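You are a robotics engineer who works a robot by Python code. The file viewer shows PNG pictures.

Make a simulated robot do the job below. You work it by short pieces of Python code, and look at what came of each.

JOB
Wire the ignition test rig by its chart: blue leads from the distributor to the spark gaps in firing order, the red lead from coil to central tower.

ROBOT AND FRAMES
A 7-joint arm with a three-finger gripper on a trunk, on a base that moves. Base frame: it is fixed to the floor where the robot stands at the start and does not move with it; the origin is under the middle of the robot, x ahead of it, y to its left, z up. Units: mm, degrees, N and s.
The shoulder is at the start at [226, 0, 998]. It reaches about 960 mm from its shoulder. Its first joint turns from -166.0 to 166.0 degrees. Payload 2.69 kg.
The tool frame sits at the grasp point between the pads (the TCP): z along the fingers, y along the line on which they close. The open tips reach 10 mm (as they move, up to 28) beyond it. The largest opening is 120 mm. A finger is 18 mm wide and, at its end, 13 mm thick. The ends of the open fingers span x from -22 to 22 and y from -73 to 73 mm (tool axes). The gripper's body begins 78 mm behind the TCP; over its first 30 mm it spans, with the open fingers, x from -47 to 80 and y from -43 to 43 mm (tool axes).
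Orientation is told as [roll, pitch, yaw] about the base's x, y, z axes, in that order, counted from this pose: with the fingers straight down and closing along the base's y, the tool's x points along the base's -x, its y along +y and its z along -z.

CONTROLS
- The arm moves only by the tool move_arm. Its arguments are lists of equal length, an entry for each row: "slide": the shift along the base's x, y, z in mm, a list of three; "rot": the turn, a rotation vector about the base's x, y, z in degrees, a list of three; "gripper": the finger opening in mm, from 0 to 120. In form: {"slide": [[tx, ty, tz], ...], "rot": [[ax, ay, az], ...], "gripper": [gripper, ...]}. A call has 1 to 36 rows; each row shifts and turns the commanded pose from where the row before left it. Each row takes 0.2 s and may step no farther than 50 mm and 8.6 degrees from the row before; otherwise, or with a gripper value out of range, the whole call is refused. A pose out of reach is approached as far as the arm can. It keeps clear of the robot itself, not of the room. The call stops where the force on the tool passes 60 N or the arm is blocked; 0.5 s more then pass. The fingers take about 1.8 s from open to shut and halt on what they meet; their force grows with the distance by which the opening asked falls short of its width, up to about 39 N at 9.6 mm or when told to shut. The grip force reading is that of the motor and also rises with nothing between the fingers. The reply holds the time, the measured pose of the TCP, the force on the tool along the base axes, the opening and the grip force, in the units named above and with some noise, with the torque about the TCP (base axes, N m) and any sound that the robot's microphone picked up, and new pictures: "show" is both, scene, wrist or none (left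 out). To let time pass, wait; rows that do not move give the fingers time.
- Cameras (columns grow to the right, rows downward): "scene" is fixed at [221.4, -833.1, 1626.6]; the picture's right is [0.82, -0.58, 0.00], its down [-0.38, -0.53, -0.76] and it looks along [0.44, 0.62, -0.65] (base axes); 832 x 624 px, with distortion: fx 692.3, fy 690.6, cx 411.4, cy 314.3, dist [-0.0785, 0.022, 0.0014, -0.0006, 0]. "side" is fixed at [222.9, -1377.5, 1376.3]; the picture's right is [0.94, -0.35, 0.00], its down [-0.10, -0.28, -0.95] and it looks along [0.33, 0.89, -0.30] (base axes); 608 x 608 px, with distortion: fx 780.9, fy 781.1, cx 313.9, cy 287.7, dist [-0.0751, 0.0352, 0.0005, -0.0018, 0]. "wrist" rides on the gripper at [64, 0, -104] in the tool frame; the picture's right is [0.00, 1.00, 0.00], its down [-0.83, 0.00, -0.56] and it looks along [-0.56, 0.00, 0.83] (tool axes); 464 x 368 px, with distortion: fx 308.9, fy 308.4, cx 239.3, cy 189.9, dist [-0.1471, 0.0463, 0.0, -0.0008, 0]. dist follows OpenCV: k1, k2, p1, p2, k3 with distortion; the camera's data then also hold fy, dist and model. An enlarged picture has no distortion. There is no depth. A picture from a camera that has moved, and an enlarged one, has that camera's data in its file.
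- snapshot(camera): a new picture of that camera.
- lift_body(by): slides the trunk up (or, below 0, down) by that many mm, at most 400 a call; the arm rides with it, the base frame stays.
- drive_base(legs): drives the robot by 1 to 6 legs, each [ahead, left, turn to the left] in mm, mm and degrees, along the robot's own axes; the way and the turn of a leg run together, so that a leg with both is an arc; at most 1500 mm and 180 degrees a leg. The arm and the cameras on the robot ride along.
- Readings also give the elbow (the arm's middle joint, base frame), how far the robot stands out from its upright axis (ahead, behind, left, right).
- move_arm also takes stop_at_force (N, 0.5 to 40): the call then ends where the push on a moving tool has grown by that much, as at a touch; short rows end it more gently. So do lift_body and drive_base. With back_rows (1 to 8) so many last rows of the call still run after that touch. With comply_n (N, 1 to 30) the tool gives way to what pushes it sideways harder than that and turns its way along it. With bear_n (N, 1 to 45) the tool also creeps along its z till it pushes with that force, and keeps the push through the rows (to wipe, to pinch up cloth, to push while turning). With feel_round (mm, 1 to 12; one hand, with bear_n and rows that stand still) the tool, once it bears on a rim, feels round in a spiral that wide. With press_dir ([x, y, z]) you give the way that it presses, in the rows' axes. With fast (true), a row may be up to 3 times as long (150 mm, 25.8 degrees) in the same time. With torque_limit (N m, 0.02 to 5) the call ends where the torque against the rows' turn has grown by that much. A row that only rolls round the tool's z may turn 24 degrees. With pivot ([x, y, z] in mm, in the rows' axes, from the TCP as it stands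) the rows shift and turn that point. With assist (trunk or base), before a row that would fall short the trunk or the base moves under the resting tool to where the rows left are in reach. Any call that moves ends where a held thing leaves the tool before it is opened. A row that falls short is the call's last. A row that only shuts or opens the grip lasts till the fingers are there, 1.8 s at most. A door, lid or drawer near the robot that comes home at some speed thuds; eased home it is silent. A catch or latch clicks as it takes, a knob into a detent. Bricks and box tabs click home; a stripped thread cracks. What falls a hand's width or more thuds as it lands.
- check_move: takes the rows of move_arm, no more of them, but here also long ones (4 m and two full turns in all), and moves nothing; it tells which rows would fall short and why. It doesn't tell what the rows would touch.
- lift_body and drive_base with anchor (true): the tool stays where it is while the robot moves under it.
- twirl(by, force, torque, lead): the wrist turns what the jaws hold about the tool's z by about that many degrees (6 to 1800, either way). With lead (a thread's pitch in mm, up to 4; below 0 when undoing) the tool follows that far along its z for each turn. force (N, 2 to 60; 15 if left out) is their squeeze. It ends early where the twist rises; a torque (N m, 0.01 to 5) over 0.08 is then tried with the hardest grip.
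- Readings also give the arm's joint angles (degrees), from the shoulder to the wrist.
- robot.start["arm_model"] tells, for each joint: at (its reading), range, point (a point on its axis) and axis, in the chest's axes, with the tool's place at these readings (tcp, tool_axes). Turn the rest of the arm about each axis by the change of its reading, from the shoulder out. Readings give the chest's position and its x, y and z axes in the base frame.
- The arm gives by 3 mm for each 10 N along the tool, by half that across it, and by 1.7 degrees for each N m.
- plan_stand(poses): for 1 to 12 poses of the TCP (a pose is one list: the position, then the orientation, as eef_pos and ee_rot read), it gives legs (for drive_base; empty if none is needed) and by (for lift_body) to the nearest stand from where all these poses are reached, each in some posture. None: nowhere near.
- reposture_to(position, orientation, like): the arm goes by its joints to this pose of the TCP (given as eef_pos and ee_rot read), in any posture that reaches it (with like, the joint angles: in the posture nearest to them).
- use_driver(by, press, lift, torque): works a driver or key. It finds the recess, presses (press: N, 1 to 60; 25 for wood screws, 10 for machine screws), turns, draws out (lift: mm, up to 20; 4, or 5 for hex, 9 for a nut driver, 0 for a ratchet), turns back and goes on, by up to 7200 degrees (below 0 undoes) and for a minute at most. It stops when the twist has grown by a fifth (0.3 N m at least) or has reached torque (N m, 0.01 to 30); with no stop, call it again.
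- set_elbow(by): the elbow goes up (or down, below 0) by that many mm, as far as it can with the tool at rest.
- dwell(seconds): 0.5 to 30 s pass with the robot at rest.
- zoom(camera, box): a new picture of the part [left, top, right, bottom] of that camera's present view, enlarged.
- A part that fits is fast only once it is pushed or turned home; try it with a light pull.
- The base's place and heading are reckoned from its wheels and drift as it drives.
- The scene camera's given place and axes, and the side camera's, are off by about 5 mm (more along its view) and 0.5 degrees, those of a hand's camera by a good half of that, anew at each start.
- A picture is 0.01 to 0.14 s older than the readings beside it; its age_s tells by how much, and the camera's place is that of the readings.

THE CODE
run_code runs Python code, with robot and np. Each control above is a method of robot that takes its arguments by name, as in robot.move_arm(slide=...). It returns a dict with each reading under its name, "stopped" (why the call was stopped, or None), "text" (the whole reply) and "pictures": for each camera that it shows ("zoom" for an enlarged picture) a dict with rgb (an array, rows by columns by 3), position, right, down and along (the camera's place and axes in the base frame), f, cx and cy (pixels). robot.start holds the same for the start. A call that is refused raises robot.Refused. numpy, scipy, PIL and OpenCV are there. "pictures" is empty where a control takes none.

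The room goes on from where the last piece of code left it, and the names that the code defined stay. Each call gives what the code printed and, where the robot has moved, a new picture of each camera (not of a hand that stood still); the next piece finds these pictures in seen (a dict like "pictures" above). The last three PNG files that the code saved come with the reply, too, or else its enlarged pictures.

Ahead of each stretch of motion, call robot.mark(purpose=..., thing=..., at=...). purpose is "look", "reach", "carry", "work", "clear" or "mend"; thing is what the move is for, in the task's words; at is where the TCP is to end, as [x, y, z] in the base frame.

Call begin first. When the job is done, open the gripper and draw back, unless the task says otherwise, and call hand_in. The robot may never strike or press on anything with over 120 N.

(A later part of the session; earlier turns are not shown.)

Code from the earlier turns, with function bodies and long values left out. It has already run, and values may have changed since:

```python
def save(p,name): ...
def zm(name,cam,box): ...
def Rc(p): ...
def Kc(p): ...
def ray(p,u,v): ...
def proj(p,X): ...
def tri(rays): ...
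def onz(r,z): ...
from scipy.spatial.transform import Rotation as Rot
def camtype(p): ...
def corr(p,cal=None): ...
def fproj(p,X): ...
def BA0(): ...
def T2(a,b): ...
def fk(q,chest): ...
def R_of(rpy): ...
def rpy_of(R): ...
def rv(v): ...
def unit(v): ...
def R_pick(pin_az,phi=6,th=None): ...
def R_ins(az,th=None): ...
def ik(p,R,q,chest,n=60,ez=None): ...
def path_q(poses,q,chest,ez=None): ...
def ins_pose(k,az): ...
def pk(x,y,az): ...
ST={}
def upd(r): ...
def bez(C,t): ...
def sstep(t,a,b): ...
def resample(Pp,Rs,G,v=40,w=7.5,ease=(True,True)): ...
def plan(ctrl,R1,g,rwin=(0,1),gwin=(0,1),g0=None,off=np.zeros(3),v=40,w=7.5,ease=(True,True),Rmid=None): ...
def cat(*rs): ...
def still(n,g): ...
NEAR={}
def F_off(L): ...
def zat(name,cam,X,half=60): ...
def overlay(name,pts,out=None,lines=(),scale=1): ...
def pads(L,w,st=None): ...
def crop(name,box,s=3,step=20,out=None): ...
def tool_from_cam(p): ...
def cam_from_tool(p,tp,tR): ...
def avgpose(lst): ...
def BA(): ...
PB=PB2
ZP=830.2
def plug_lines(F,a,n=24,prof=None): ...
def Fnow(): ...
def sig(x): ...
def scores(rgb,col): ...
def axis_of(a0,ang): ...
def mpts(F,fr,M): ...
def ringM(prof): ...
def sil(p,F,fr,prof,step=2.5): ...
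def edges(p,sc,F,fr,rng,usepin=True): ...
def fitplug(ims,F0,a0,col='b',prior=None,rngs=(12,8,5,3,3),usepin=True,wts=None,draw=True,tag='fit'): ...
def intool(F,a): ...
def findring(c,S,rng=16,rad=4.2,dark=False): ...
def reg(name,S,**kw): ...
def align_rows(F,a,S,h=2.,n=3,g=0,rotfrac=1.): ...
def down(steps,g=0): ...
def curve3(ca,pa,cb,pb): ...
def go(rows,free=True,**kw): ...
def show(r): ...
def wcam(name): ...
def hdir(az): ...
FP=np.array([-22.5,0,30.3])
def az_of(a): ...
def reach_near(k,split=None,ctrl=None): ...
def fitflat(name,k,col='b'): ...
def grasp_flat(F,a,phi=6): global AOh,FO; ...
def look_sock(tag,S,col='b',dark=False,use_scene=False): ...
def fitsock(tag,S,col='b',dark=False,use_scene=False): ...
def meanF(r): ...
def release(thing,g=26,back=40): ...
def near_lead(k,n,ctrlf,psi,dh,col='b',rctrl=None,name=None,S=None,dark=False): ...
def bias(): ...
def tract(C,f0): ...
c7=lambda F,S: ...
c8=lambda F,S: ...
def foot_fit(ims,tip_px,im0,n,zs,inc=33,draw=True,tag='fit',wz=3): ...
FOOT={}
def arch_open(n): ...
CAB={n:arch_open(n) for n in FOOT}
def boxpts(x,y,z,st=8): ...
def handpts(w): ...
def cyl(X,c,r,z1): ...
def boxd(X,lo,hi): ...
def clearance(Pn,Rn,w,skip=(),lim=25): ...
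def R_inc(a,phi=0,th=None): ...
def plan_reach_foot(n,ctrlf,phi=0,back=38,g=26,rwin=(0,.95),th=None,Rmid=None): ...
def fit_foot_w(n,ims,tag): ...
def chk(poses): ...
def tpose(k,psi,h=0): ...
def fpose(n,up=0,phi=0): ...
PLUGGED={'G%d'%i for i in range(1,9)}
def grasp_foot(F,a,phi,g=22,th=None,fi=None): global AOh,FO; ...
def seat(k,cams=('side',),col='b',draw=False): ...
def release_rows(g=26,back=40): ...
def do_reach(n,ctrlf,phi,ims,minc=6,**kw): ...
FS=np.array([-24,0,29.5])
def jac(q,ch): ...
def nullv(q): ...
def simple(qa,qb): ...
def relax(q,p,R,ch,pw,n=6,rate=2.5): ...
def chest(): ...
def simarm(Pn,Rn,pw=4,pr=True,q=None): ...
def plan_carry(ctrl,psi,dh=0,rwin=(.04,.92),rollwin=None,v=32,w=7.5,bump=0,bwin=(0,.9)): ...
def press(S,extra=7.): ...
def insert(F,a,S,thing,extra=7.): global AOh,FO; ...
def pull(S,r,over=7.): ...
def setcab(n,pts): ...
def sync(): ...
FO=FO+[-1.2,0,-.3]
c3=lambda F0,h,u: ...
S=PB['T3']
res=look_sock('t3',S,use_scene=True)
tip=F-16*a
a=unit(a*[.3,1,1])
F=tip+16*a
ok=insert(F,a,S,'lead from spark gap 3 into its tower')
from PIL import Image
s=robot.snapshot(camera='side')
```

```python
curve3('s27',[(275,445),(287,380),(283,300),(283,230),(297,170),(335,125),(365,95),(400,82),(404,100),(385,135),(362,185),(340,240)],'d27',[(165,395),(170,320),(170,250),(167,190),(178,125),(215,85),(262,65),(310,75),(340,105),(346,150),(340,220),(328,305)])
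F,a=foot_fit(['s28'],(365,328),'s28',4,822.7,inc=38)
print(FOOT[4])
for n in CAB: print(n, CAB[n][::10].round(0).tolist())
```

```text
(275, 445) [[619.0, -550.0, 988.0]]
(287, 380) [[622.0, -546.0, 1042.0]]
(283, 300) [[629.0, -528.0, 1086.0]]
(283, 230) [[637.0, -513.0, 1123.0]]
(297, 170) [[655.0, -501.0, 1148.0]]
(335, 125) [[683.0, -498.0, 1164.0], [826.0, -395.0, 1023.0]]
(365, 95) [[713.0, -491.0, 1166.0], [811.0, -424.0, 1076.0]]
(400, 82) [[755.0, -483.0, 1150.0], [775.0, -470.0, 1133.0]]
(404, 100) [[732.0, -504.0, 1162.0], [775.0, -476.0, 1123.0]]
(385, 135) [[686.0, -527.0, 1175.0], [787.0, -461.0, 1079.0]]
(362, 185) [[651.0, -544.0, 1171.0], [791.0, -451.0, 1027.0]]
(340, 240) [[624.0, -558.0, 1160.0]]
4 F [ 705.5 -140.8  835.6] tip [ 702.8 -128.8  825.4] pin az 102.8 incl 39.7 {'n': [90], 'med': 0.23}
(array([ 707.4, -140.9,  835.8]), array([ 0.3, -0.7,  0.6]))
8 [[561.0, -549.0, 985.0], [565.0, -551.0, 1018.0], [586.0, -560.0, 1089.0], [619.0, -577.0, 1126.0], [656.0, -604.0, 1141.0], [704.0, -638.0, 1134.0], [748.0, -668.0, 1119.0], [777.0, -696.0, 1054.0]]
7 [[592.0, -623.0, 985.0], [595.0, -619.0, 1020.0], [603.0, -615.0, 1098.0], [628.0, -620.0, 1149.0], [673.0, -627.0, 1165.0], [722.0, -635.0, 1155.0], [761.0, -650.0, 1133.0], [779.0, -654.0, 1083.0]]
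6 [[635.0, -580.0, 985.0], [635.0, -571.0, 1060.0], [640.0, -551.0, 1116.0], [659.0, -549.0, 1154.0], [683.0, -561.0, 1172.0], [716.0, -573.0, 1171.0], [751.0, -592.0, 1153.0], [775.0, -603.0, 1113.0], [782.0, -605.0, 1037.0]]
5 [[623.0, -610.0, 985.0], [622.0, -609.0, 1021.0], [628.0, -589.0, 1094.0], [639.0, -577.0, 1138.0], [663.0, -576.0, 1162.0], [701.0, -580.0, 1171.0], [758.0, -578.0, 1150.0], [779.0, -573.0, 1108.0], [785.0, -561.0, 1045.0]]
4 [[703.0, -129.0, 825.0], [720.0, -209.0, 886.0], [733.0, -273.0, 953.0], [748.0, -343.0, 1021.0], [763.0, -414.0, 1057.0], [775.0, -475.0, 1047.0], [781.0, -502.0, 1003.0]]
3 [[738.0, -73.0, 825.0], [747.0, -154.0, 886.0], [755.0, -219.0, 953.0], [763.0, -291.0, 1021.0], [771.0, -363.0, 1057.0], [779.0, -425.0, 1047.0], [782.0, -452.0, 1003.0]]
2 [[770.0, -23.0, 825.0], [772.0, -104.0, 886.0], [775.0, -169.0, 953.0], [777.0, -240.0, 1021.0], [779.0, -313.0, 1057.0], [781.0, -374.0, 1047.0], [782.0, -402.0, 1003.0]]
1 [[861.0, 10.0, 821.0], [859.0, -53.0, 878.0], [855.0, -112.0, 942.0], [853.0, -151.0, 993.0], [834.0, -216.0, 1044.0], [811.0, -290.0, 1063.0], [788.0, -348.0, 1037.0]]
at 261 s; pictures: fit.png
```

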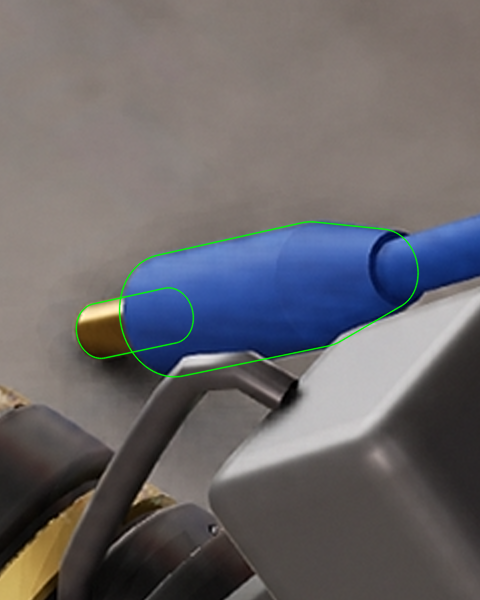

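```python
setcab(3,[[623,-549,985],[622,-546,1042],[629,-528,1086],[637,-513,1123],[655,-501,1148],[683,-498,1164],[713,-491,1166],[755,-483,1150],[775,-476,1123],[785,-462,1079],[786,-454,1027],[782,-455,985]])
FOOT[4]=(F,a)
S=PB['T4']
for th in (15,18):
  for psi in (-60,-66,-72,-80,-90):
    R=R_ins(psi,th);p=S-R@FS
    print(th,psi,end=' ');clearance(np.array([p]*2),Rot.from_matrix([R]*2),21,skip=(4,'T4'),lim=16)
rows,Pn,Rn=plan_reach_foot(4,lambda F0,h,u:[F0+[-10,130,60],[620,-190,1020],h+u*90,h],phi=14,g=24,rwin=(0,.7))
simarm(Pn,Rn)
```

```text
15 -60 near: {'T3': (14.6, 'tips', 0.0), 'T8': (1.9, 'tips', 1.0), 'lead8': (6.1, 'tips', 1.0)}
15 -66 near: {'T3': (12.3, 'tips', 1.0), 'T8': (2.1, 'tips', 0.0), 'lead8': (6.4, 'tips', 0.0)}
15 -72 near: {'T3': (9.8, 'tips', 0.0), 'T8': (2.0, 'tips', 0.0), 'lead8': (6.0, 'tips', 0.0), 'lead3': (14.7, 'tips', 0.0), 'coil': (14.8, 'body', 1.0)}
15 -80 near: {'T3': (6.7, 'tips', 0.0), 'T8': (1.4, 'tips', 0.0), 'lead8': (5.3, 'tips', 0.0), 'lead3': (12.0, 'tips', 1.0), 'coil': (8.4, 'body', 0.0)}
15 -90 near: {'T3': (3.4, 'tips', 1.0), 'T8': (2.2, 'tips', 0.0), 'lead8': (5.6, 'tips', 1.0), 'lead3': (9.3, 'tips', 1.0), 'coil': (9.5, 'body', 0.0)}
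18 -60 near: {'T3': (12.9, 'tips', 0.0), 'T8': (1.9, 'tips', 1.0), 'lead8': (5.9, 'tips', 1.0)}
18 -66 near: {'T3': (10.6, 'tips', 1.0), 'T8': (2.1, 'tips', 0.0), 'lead8': (6.2, 'tips', 1.0), 'lead3': (15.5, 'tips', 1.0)}
18 -72 near: {'T3': (8.1, 'tips', 0.0), 'T8': (2.0, 'tips', 0.0), 'lead8': (6.1, 'tips', 0.0), 'lead3': (13.3, 'tips', 1.0)}
18 -80 near: {'T3': (5.1, 'tips', 1.0), 'T8': (1.4, 'tips', 1.0), 'lead8': (5.6, 'tips', 0.0), 'lead3': (10.7, 'tips', 1.0), 'coil': (14.3, 'body', 1.0)}
18 -90 near: {'T3': (2.1, 'tips', 1.0), 'T8': (0.9, 'tips', 1.0), 'lead8': (4.3, 'tips', 0.0), 'lead3': (8.5, 'tips', 1.0), 'coil': (15.0, 'body', 0.0)}
14 every row is in reach tool z [ 31.7 -33.9 -88.6]
near: {}
[[ 101   97  -86  123 -157   91   91  161 -373 1043  107]
 [  98  107  -80  129 -139   97   98  183 -359 1109  190]
 [  91  116  -70  125 -106   98  105  224 -334 1168  249]
 [  80  115  -70  117  -88   95  111  284 -325 1163  249]
 [  68  110  -81  117  -95   92  121  354 -312 1130  216]]
[  67  109  -84  116  -98   91  121  360 -314 1118  202]
at 261 s; pictures: scene, wrist, side
```

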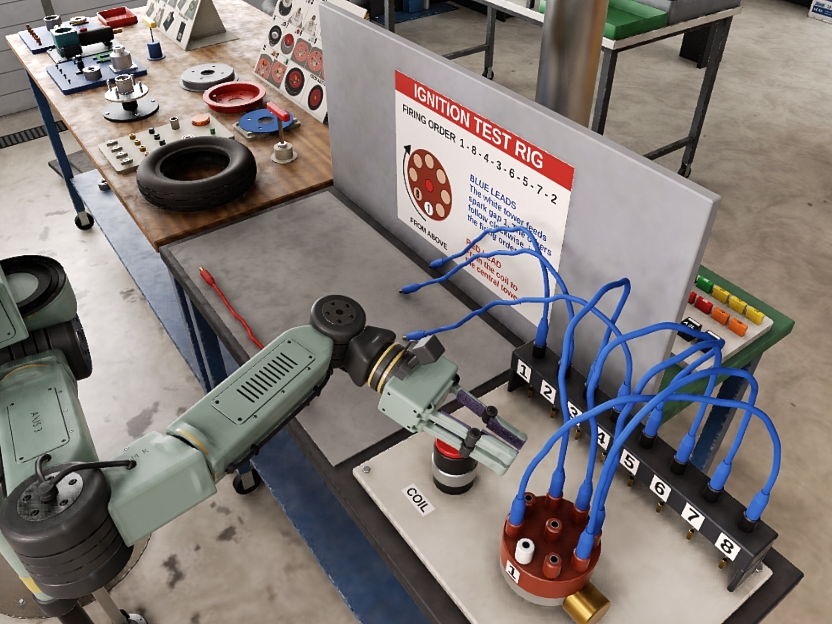

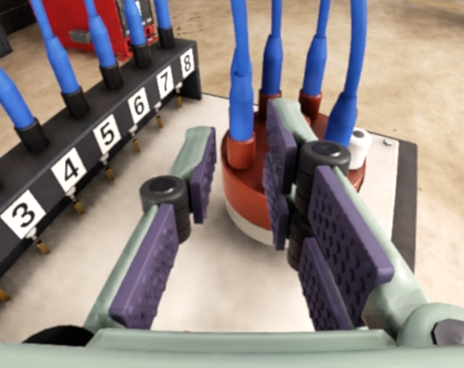

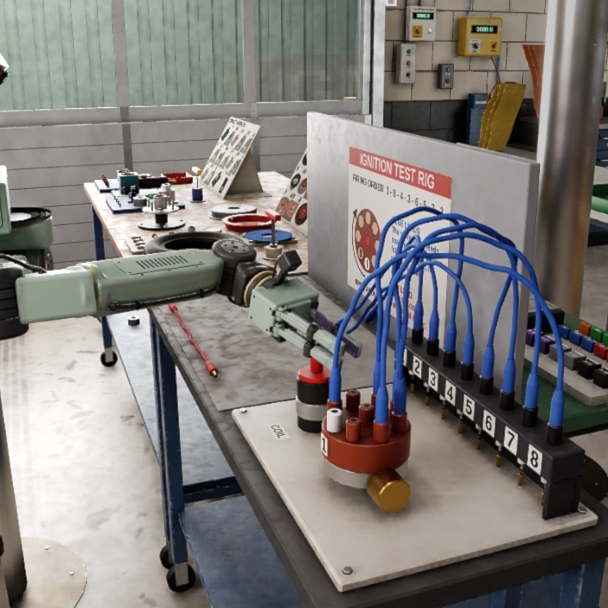

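```python
res=do_reach(4,lambda F0,h,u:[F0+[-10,130,60],[620,-190,1020],h+u*90,h],14,['s28'],rwin=(0,.7))
print(res)
```

```text
14 every row is in reach tool z [ 31.7 -33.9 -88.6]
near: {}
near: {}
t 264.6 p [691.9, -136.9, 902.8] rpy [-11.7, 25.4, 106.8] F [0.4, 0.3, -0.3] open 23.3 0.0 q [66, 103, -80, 116, -101, 97, 121] elb [370, -318, 1087] 
wf4 (374, 464, 3) 694.1 230.0 328.0
foot 4 F [ 705.9 -140.9  835.5] diff [ 0.3 -0.1 -0.1] pin az 104.7 incl 39.2 {'n': [179, 94], 'med': 0.26}
near: {'table': (11.5, 'tips', 1.0)}
(array([ 705.9, -140.9,  835.5]), array([ 0.2, -0.7,  0.6]))
at 265 s; pictures: scene, wrist, side, wf4.png, fit.png
```

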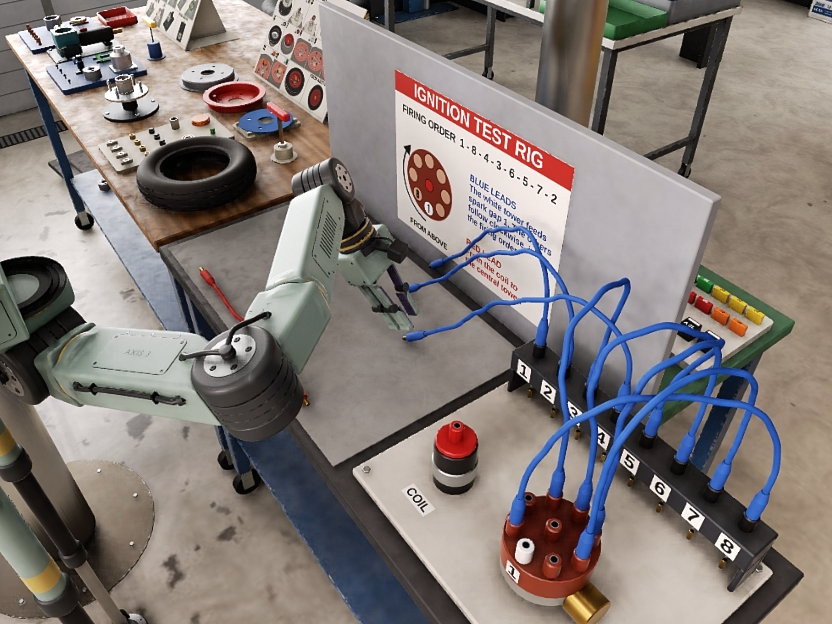

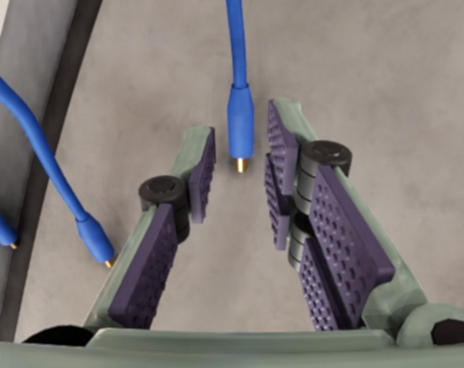

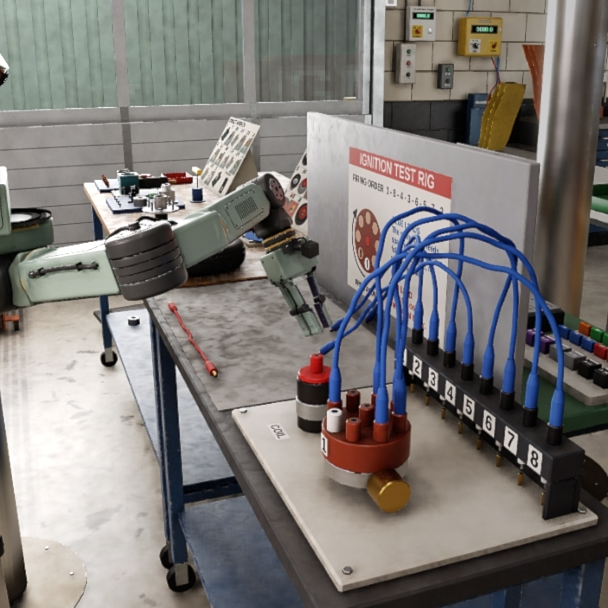

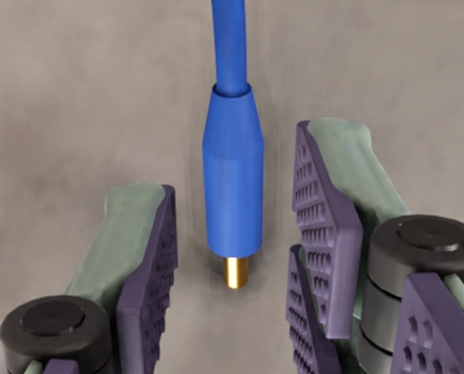

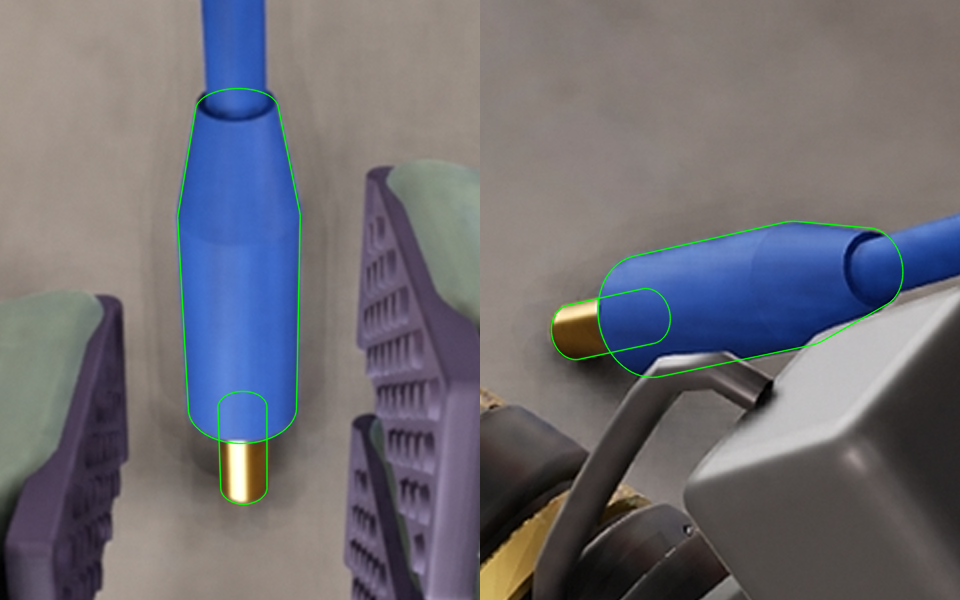

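```python
r=grasp_foot(*res,14,fi=FS)
S=PB['T4']
rows,Pn,Rn=plan_carry([Fnow()+[-25,10,150],[640,-200,1090],[595,-390,1070],S+[-18,55,55],S+[-4,12,42],S+[0,0,27]],-66,0,rwin=(.05,.7),rollwin=(.45,.9),v=30,bump=12)
clearance(Pn,Rn,15,skip=(4,'T4'));o=simarm(Pn,Rn)
print((Pn+Rn.apply(FO))[::2].round(0))
```

```text
t 267.3 p [701.9, -152.2, 872.1] rpy [-12.0, 24.5, 108.7] F [1.1, 0.4, 0.3] open 15.8 38.9 q [67, 100, -84, 116, -105, 93, 117] elb [365, -327, 1067] ['mean force: [0.17, -0.19, -0.11]']
in hand (array([-24.6,  -1.2,  29.7]), 'tilt 15.1 side 0.1')
21 roll -5 every row is in reach
near: {'table': (13.7, 'tips', 0.0), 'T8': (4.8, 'tips', 21.0), 'lead8': (6.1, 'tips', 21.0), 'lead3': (15.4, 'tips', 21.0), 'T3': (17.3, 'tips', 21.0)}
[[  68  105  -86  116 -102   88  118  360 -324 1093  176]
 [  70  110  -80  116  -96   91  115  343 -321 1124  211]
 [  77  114  -70  119  -96   94  109  299 -325 1154  248]
 [  90  113  -62  125 -103   92   98  226 -341 1153  248]
 [ 101  106  -62  130 -118   88   86  159 -357 1113  248]
 [ 106   98  -69  132 -139   86   80  126 -366 1061  213]
 [ 106   95  -78  124 -154   87   82  133 -371 1034  135]
 [ 105   92  -81  120 -157   84   81  137 -373 1017  102]]
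[ 105   92  -81  120 -157   84   81  137 -373 1017  102]
[[ 705. -141.  836.]
 [ 700. -141.  866.]
 [ 687. -149.  922.]
 [ 671. -173.  973.]
 [ 652. -215. 1011.]
 [ 633. -270. 1033.]
 [ 616. -330. 1039.]
 [ 601. -392. 1032.]
 [ 591. -451. 1015.]
 [ 587. -507.  992.]
 [ 591. -534.  975.]]
at 267 s; pictures: scene, wrist, side
```

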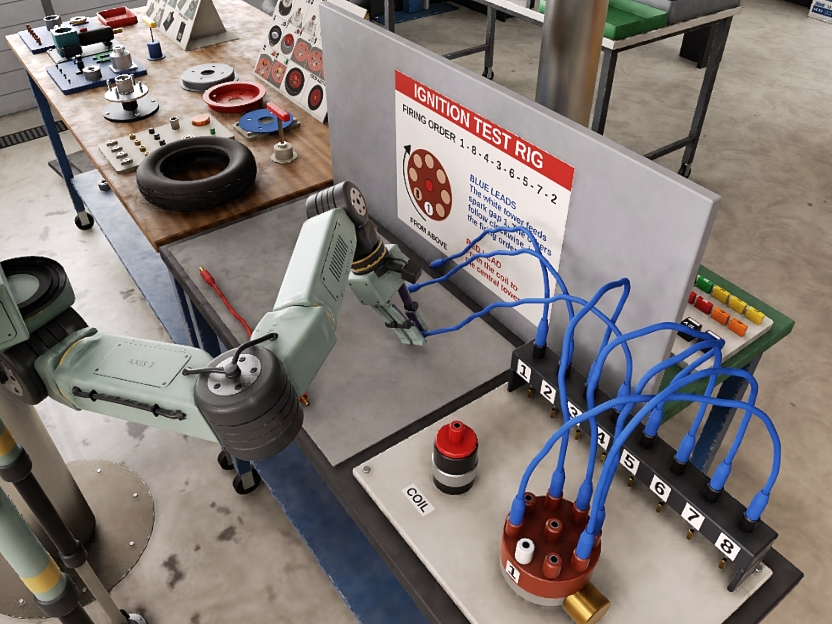

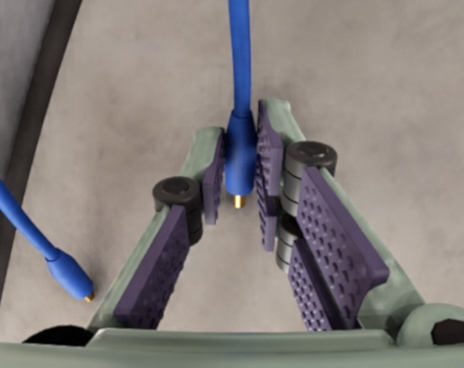

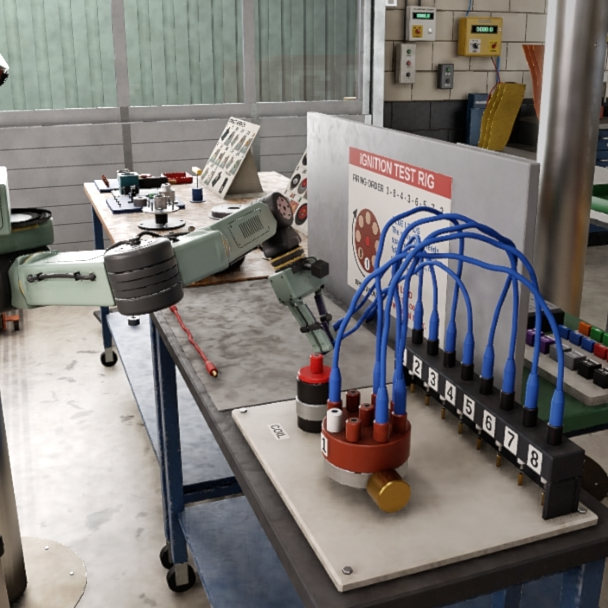

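```python
robot.mark(purpose='carry',thing='blue lead from spark gap 4 to its distributor tower',at=(Pn[-1]-[0,0,27]).tolist());r=go(rows)
if not r['stopped']: res=look_sock('t4',S,use_scene=True)
```

```text
t 272.0 p [582.1, -516.7, 1005.5] rpy [0.7, 74.7, 114.5] F [0.2, 1.4, 0.0] open 15.8 38.8 q [105, 100, -84, 120, -153, 81, 87] elb [134, -366, 1060] 
wt4 (374, 464, 3) 706.9 230.1 222.4
wrist ring [235.1 288.5] shift [1.9 0.5 0.2] 100
wrist+grasp (array([-24.4,  -2.1,  29.6]), 'tilt 13.0 side 1.2') [ 1.5  0.2 12. ] [ 0.1 -2.4 57.3] {'n': [158], 'med': 0.77}
both (array([-24.2,  -2.2,  30. ]), 'tilt 14.2 side 1.1') tip-socket [ 1.9 -0.4 12.1] lean [-0.4 -1.3 57.3] {'n': [154, 218, 135], 'med': 0.59}
at 272 s; pictures: scene, wrist, side, dt4.png, st4.png, fit.png
```

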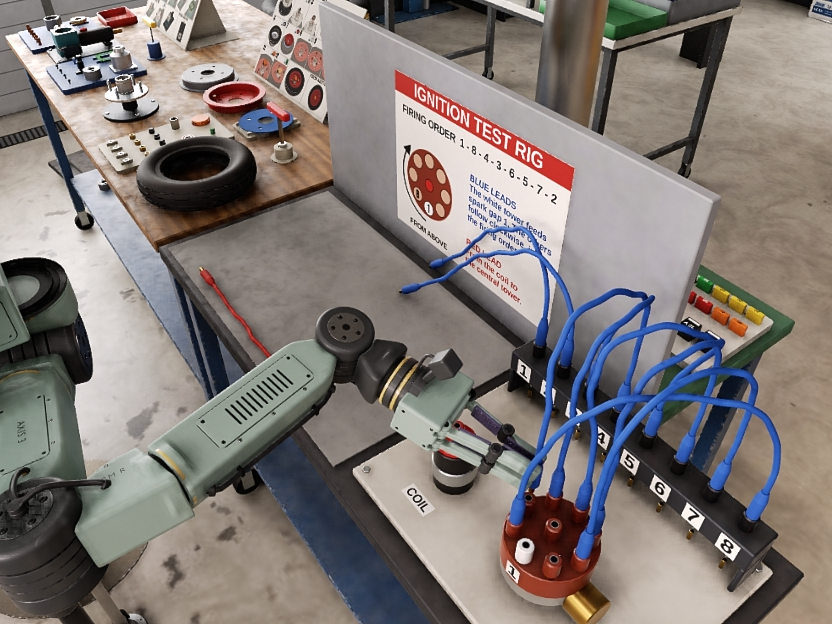

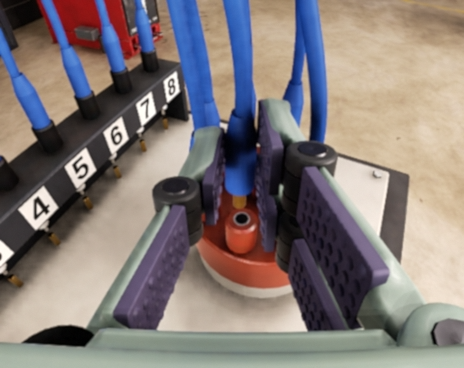

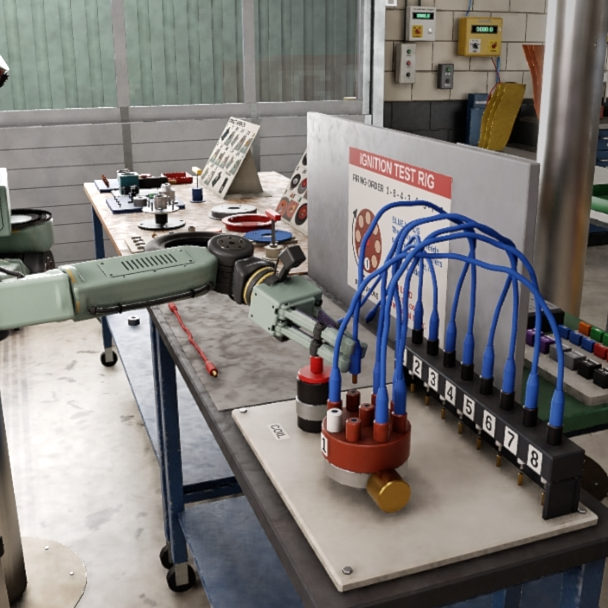

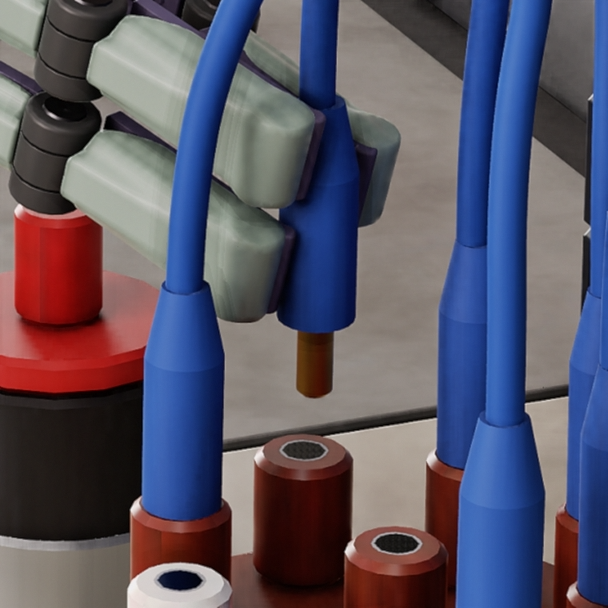

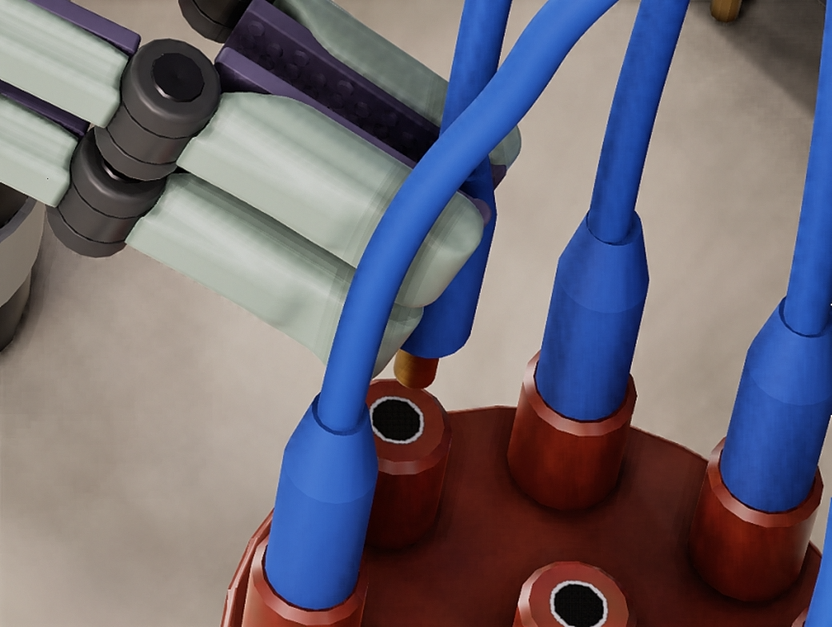

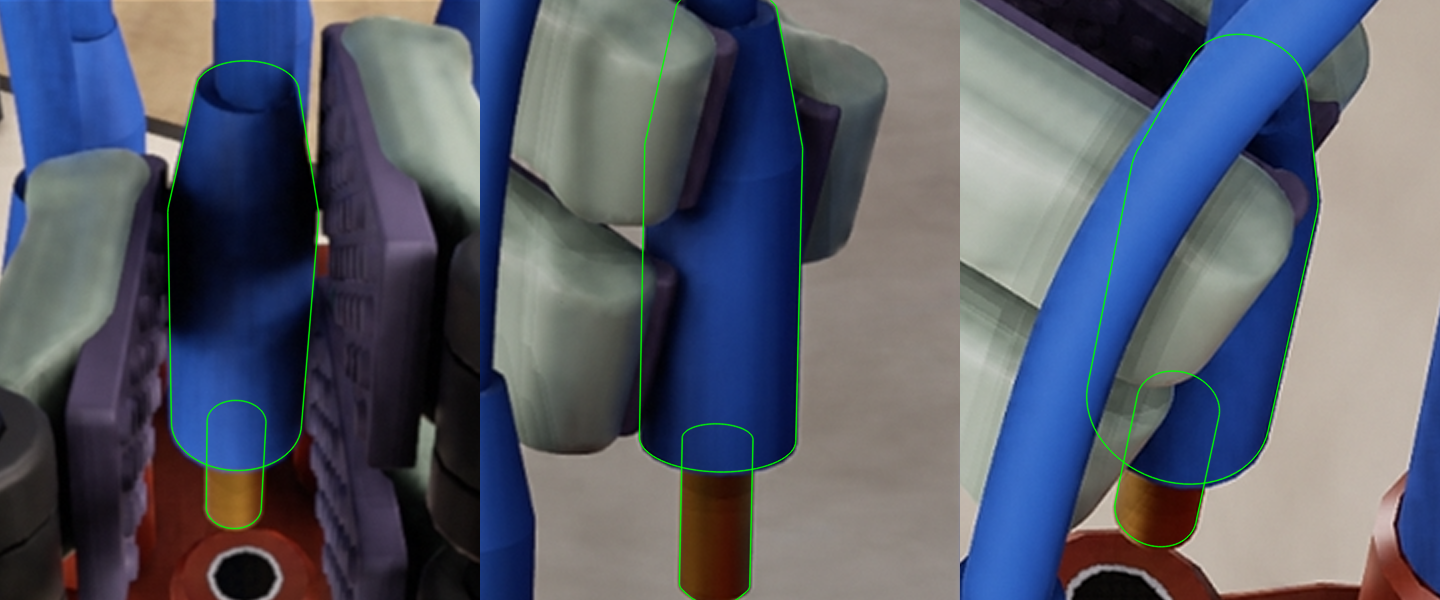

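```python
ok=insert(*res,S,'blue lead 4 into its distributor tower');print(ok)
zat('dt4b','side',S+[0,0,20],half=45)
```

```text
t 273.4 p [580.2, -514.0, 989.3] rpy [3.2, 76.3, 117.0] F [0.1, -0.9, 7.0] open 15.8 38.9 q [106, 99, -87, 121, -158, 82, 90] elb [131, -370, 1056] 
 depth [ 0.2  0.9 14.1]
t 275.2 p [580.1, -513.9, 976.2] rpy [2.7, 76.9, 116.6] F [1.5, -1.2, 12.4] open 15.8 39.2 q [105, 97, -89, 122, -161, 82, 91] elb [134, -370, 1045] ['heard: snap']
 depth [0.3 0.3 0.6]
t 276.3 p [580.5, -514.4, 976.5] rpy [3.0, 76.1, 116.9] F [0.8, -0.6, 2.8] open 15.8 38.6 q [105, 97, -89, 121, -159, 82, 90] elb [135, -368, 1045] ['mean force: [0.98, -1.68, 2.55]']
t 277.4 p [581.1, -514.8, 975.5] rpy [3.4, 75.3, 117.2] F [-0.2, 0.2, -6.3] open 15.8 38.6 q [105, 98, -88, 121, -158, 82, 90] elb [132, -369, 1046] ['mean force: [0.17, -0.06, -4.86]']
 pull -4.86 rose -1.6
True
at 277 s; pictures: scene, wrist, side, dt4b.png
```

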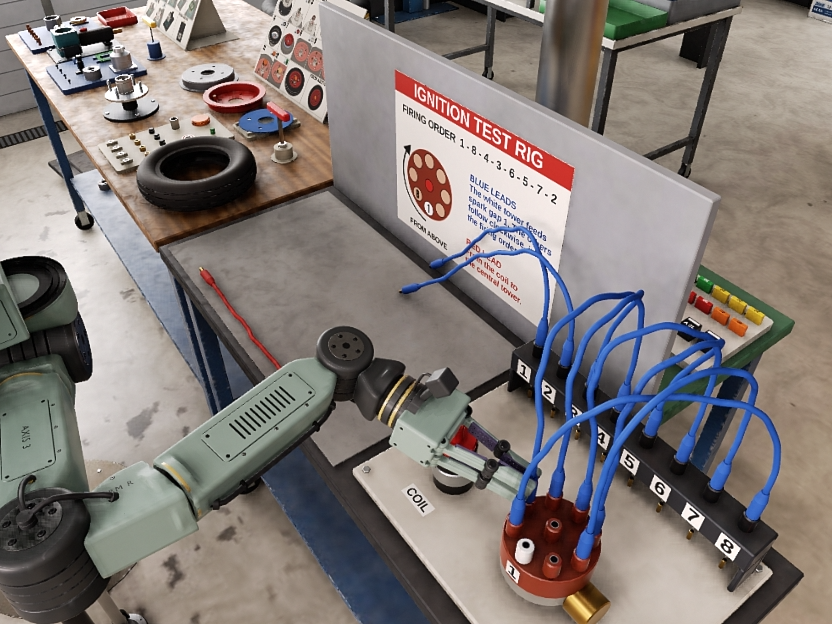

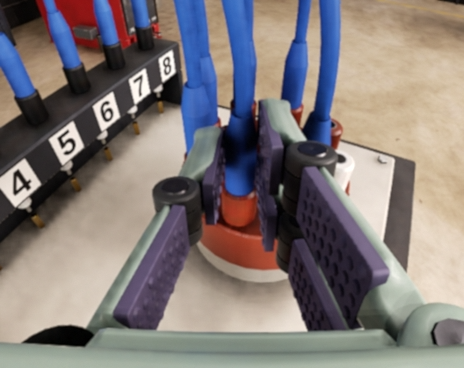

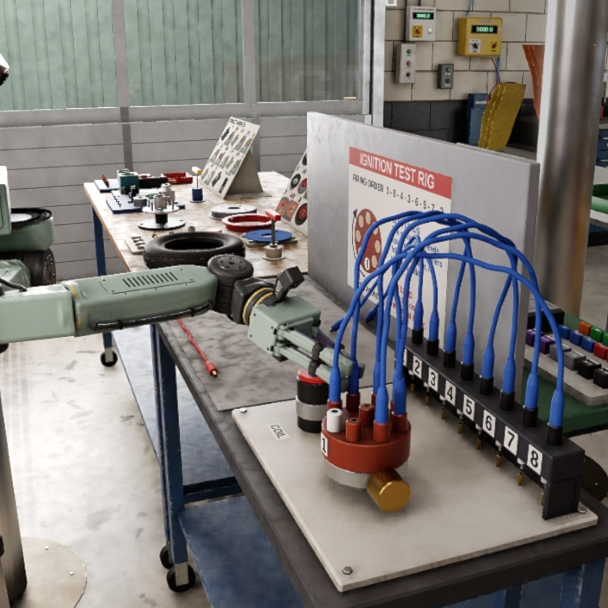

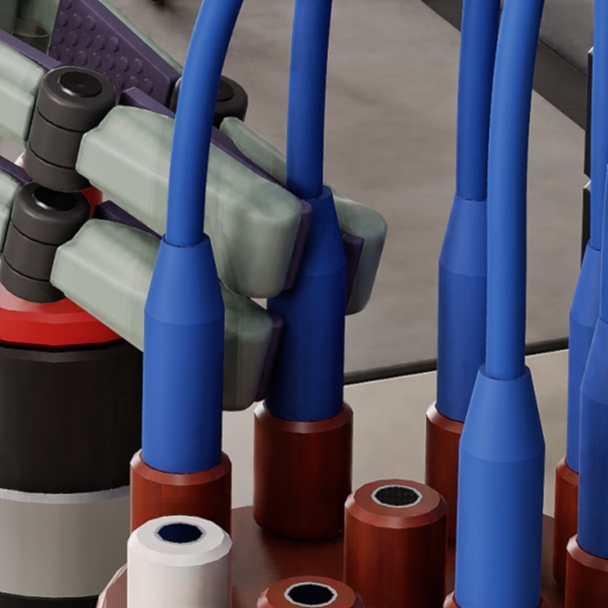

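```python
rows=release_rows(21,55)
Pn=ST['p']+np.vstack([[0,0,0],np.cumsum(rows['slide'],0)]);b=clearance(Pn,Rot.from_matrix([ST['R']]*len(Pn)),21,skip=(4,'T4'))
r=release('blue lead 4',g=21,back=55);PLUGGED.add('T4')
seat('T4');seat('T8')
zm('s29','scene',[480,240,800,560]);zm('d29','side',[300,180,580,460]);print(NEAR['r'])
```

```text
near: {'T3': (13.3, 'tips', 3.0), 'T8': (0.3, 'tips', 3.0), 'lead8': (5.5, 'tips', 3.5), 'lead3': (18.4, 'tips', 0.0), 'coil': (19.9, 'body', 3.5), 'cap': (24.1, 'tips', 3.0)}
t 279.1 p [559.1, -464.6, 985.9] rpy [3.3, 75.4, 117.2] F [0.2, 0.5, -0.3] open 21.1 0.1 q [107, 99, -86, 131, -156, 89, 92] elb [120, -366, 1055] 
T4 boot above socket 0.1 lean [-1.9 -4.3] {'n': [266], 'med': 0.71}
T8 boot above socket 0.2 lean [-1.3 -5.9] {'n': [280], 'med': 0.55}
s29 (627, 832, 3) 1313.0 -7.0 145.6
d29 (608, 608, 3) 1674.0 29.7 233.7
(array([ 497.9, -152.5,  830.2]), array([ 0.,  1., -0.]))
at 279 s; pictures: scene, wrist, side, seatside.png, s29.png, d29.png
```

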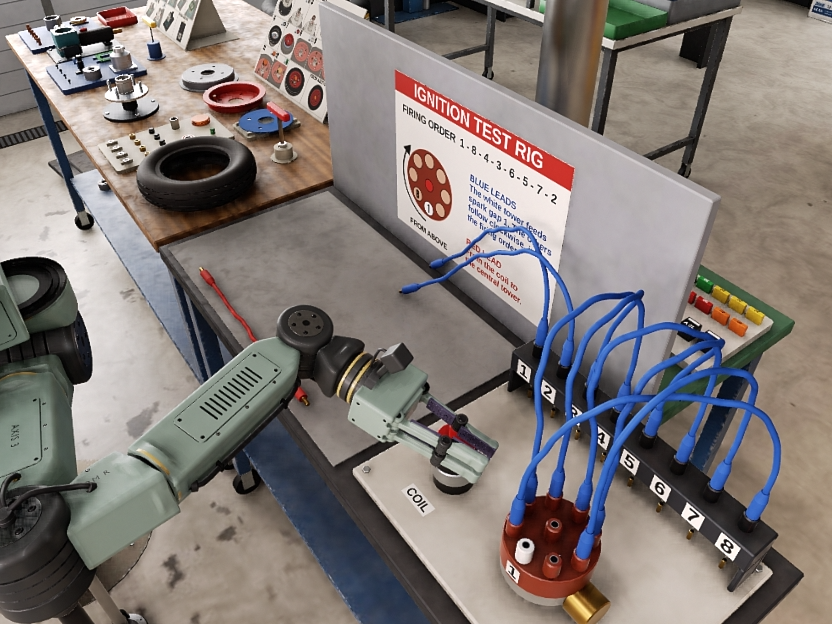

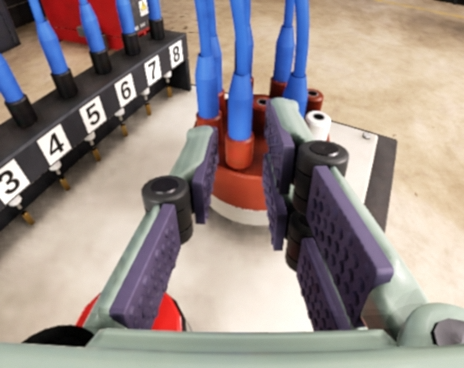

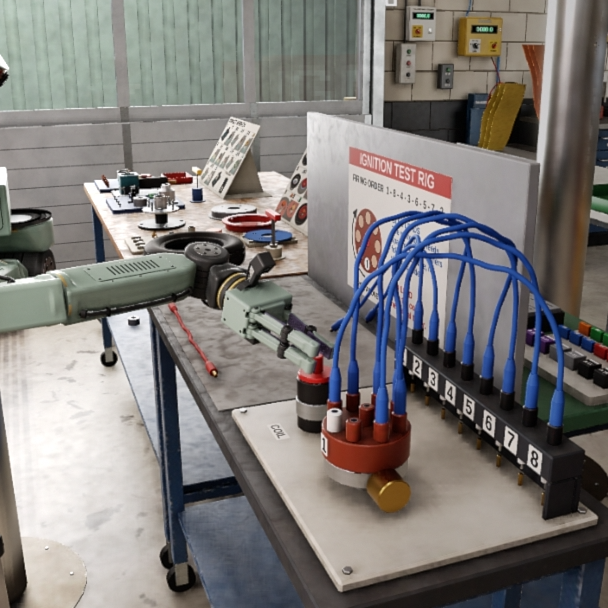

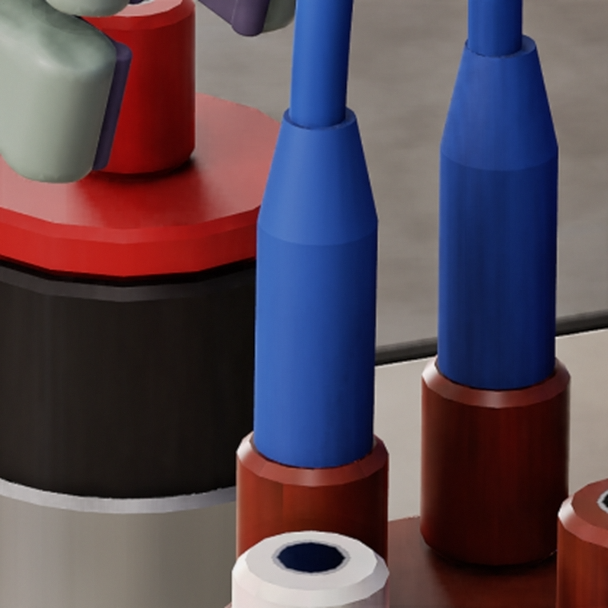

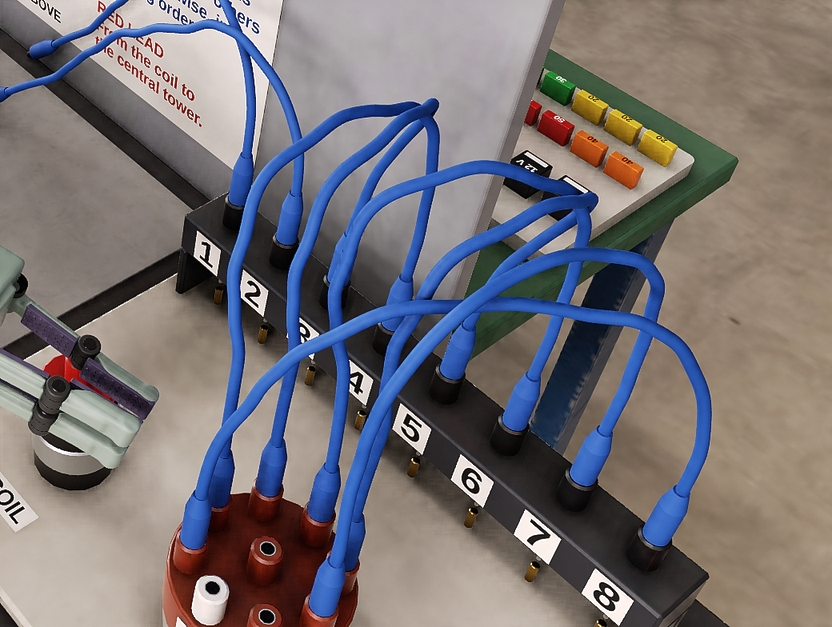

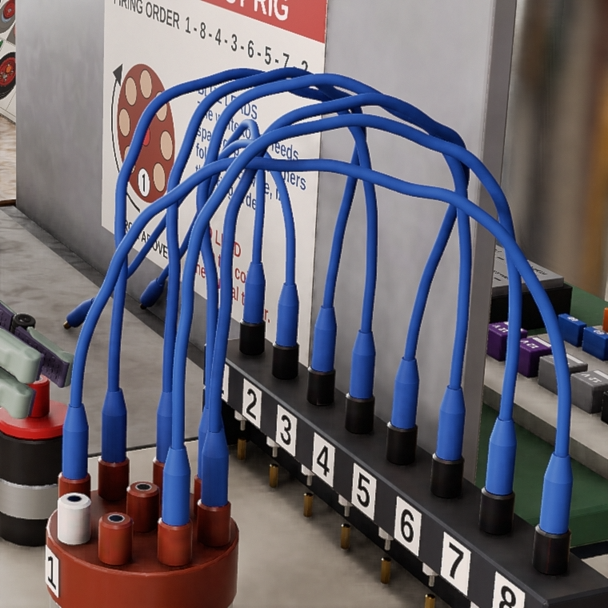

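```python
curve3('s29',[(226,452),(237,370),(235,290),(243,220),(268,170),(310,138),(355,113),(400,108),(428,115),(432,165),(420,215),(405,275)],'d29',[(115,390),(120,310),(121,240),(127,170),(148,110),(190,87),(240,75),(290,80),(330,95),(358,130),(368,200),(371,270),(365,330)])
print()
curve3('s29',[(275,445),(290,380),(293,300),(300,240),(320,185),(360,155),(400,120),(430,103),(400,135),(372,180),(345,240)],'d29',[(165,395),(172,320),(172,220),(180,160),(205,105),(245,85),(290,72),(330,90),(352,140),(345,200),(328,305)])
for n in CAB: print(n, np.linalg.norm(np.diff(CAB[n],axis=0),axis=1).sum().round())
print(robot.start['arm_model'])
zat('s30','scene',NEAR['r'][0],half=40);zat('d30','side',NEAR['r'][0],half=30)
```

```text
(226, 452) [[593.0, -537.0, 989.0]]
(237, 370) [[598.0, -531.0, 1052.0]]
(235, 290) [[607.0, -512.0, 1094.0]]
(243, 220) [[619.0, -500.0, 1130.0]]
(268, 170) [[639.0, -494.0, 1152.0]]
(310, 138) [[667.0, -495.0, 1161.0], [905.0, -316.0, 916.0]]
(355, 113) [[702.0, -495.0, 1162.0], [857.0, -387.0, 1014.0]]
(400, 108) [[730.0, -503.0, 1156.0], [805.0, -456.0, 1089.0]]
(428, 115) [[753.0, -507.0, 1143.0], [770.0, -497.0, 1128.0]]
(432, 165) [[691.0, -555.0, 1172.0], [776.0, -505.0, 1092.0]]
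(420, 215) [[647.0, -582.0, 1183.0], [785.0, -502.0, 1042.0]]
(405, 275) [[608.0, -606.0, 1186.0], [783.0, -504.0, 991.0]]

(275, 445) [[620.0, -550.0, 988.0]]
(290, 380) [[623.0, -548.0, 1042.0]]
(293, 300) [[627.0, -535.0, 1094.0]]
(300, 240) [[638.0, -524.0, 1125.0]]
(320, 185) [[654.0, -518.0, 1150.0], [819.0, -398.0, 972.0]]
(360, 155) [[677.0, -521.0, 1162.0], [801.0, -438.0, 1039.0]]
(400, 120) [[710.0, -518.0, 1168.0], [787.0, -469.0, 1097.0]]
(430, 103) []
(400, 135) [[698.0, -528.0, 1170.0], [782.0, -475.0, 1091.0]]
(372, 180) [[663.0, -541.0, 1166.0], [787.0, -460.0, 1040.0]]
(345, 240) [[631.0, -556.0, 1154.0]]
8 475.0
7 474.0
6 470.0
5 469.0
4 554.0
3 467.0
2 553.0
1 572.0
{'at': [-0.8, 113.88, -52.89, 107.61, -52.84, 113.78, -55.39], 'range': [[-164.0, 164.0], [-66.0, 124.0], [-147.0, 147.0], [2.0, 147.0], [-164.0, 164.0], [-115.0, 115.0], [-172.0, 172.0]], 'point': [[100.0, 0.0, 100.0], [100.0, 0.0, 0.0], [198.7, 1.4, 43.7], [420.1, 32.6, 165.2], [388.3, 128.2, 231.2], [261.0, 312.6, 329.9], [261.0, 312.6, 259.9]], 'axis': [[0.0, 0.0, -1.0], [0.014, -0.9999, 0.0], [0.9143, 0.0128, 0.4049], [-0.3144, -0.6078, 0.7292], [-0.52, 0.753, 0.4033], [-0.8229, -0.5682, 0.0], [-0.0001, 0.0002, -1.0]], 'slides': [False, False, False, False, False, False, False], 'tcp': [260.9, 312.6, 94.5], 'tool_axes': [[-1.0, -0.0004, 0.0001], [-0.0004, 1.0, 0.0002], [-0.0001, 0.0002, -1.0]]}
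at 279 s; pictures: s30.png, d30.png
```

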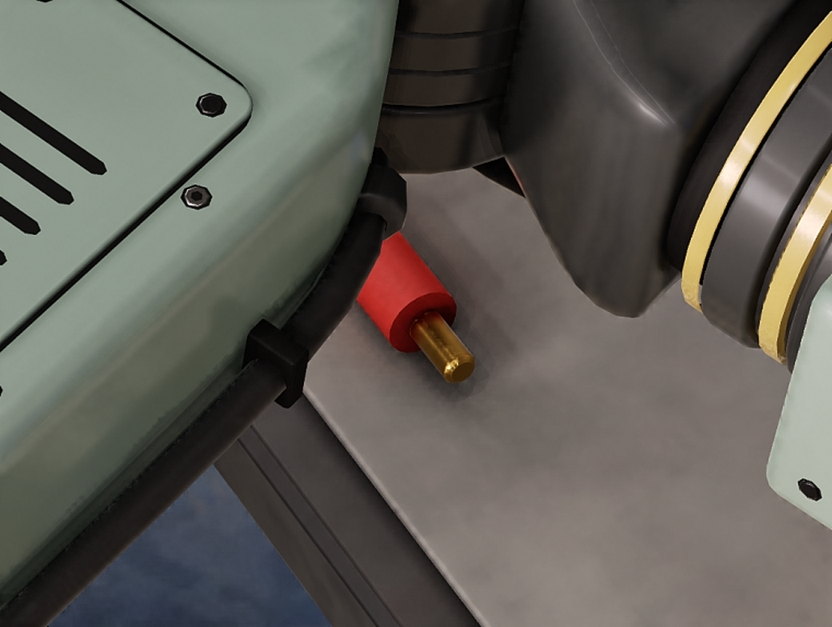

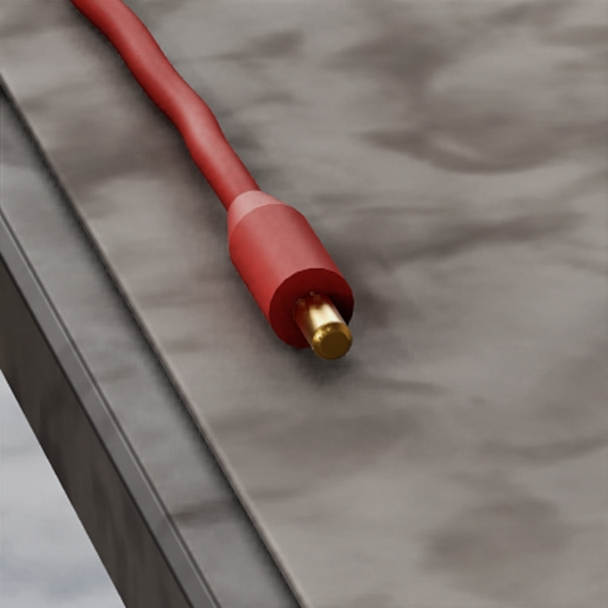

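```python
setcab(4,[[592,-537,985],[598,-531,1052],[607,-512,1094],[619,-500,1130],[639,-494,1152],[667,-495,1161],[702,-495,1162],[730,-503,1156],[760,-503,1137],[776,-505,1092],[785,-502,1042],[782,-505,985]])
setcab(3,[[623,-549,985],[623,-548,1042],[627,-535,1094],[638,-524,1125],[654,-518,1150],[677,-521,1162],[710,-518,1168],[755,-500,1145],[783,-473,1093],[787,-460,1040],[782,-455,985]])
F0,a0=NEAR['r']
F,a,info=fitplug(['s30','d30'],F0,a0,'r',prior=lambda F,a:np.r_[(F[:2]-F0[:2])/3,(F[2]-ZP)*5,a[2]*300,(a-a0)[:2]*20]);print(F,az_of(a),info,az_of(a0))
Fp,a=NEAR['r'];hov=Fp+[0,0,38];F0=ST['p']+ST['R']@FP
for ctrl in ([F0+[-15,60,50],hov+[10,-60,130],hov+[0,-5,50],hov],):
    Rp=R_pick(az_of(a),6)
    rows,Pn,Rn=plan(ctrl,Rp,22,g0=21,off=FP,v=45,w=8.2,rwin=(0,.97))
    print(len(rows['slide']),robot.check_move(**rows)['text']);clearance(Pn,Rn,22);o=simarm(Pn,Rn)
    print(np.c_[Pn,Rn.as_matrix()[:,:,2]*100][::2].round(0))
```

```text
[ 498.  -153.   829.9] -90.38598624305052 {'n': [162, 164], 'med': 0.27} -90.06737696469946
23 would fall short: row 7, 8, 9, 11 (row 7: joint 4 at its end (1 is at the shoulder); short by 20.0 mm and 8.0 degrees; another posture of the arm reaches the last pose; with assist the robot looks for a place from which the rows are in reach)
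near: {}
[[ 107   95  -84  130 -158   90   88  124 -370 1030  131]
 [ 110   98  -77  140 -148   91   77  104 -362 1055  188]
 [ 114   98  -67  147 -133   86   54   80 -354 1061  223]
 [ 115   99  -60  149 -115   83   32   71 -348 1074  248]
 [ 113  102  -55  147  -99   83   11   84 -347 1093  248]
 [ 108  106  -55  144  -86   86   -7  118 -349 1116  248]
 [  99  110  -59  142  -77   91  -22  171 -349 1137  248]
 [  89  112  -68  140  -74   94  -33  234 -344 1145  247]]
[  87  111  -72  141  -76   94  -32  248 -345 1138  226]
[[ 559. -466.  986.   39.  -89.  -25.]
 [ 551. -428. 1005.   44.  -86.  -26.]
 [ 541. -376. 1014.   54.  -78.  -32.]
 [ 534. -335. 1015.   61.  -69.  -39.]
 [ 528. -299. 1011.   65.  -59.  -49.]
 [ 522. -266. 1005.   65.  -49.  -59.]
 [ 517. -235.  996.   61.  -40.  -69.]
 [ 512. -207.  985.   53.  -32.  -78.]
 [ 507. -181.  971.   43.  -27.  -86.]
 [ 503. -158.  953.   31.  -25.  -92.]
 [ 498. -136.  928.   17.  -25.  -95.]
 [ 496. -124.  898.   10.  -26.  -96.]]
at 279 s; pictures: scene, wrist, side, fit.png
```

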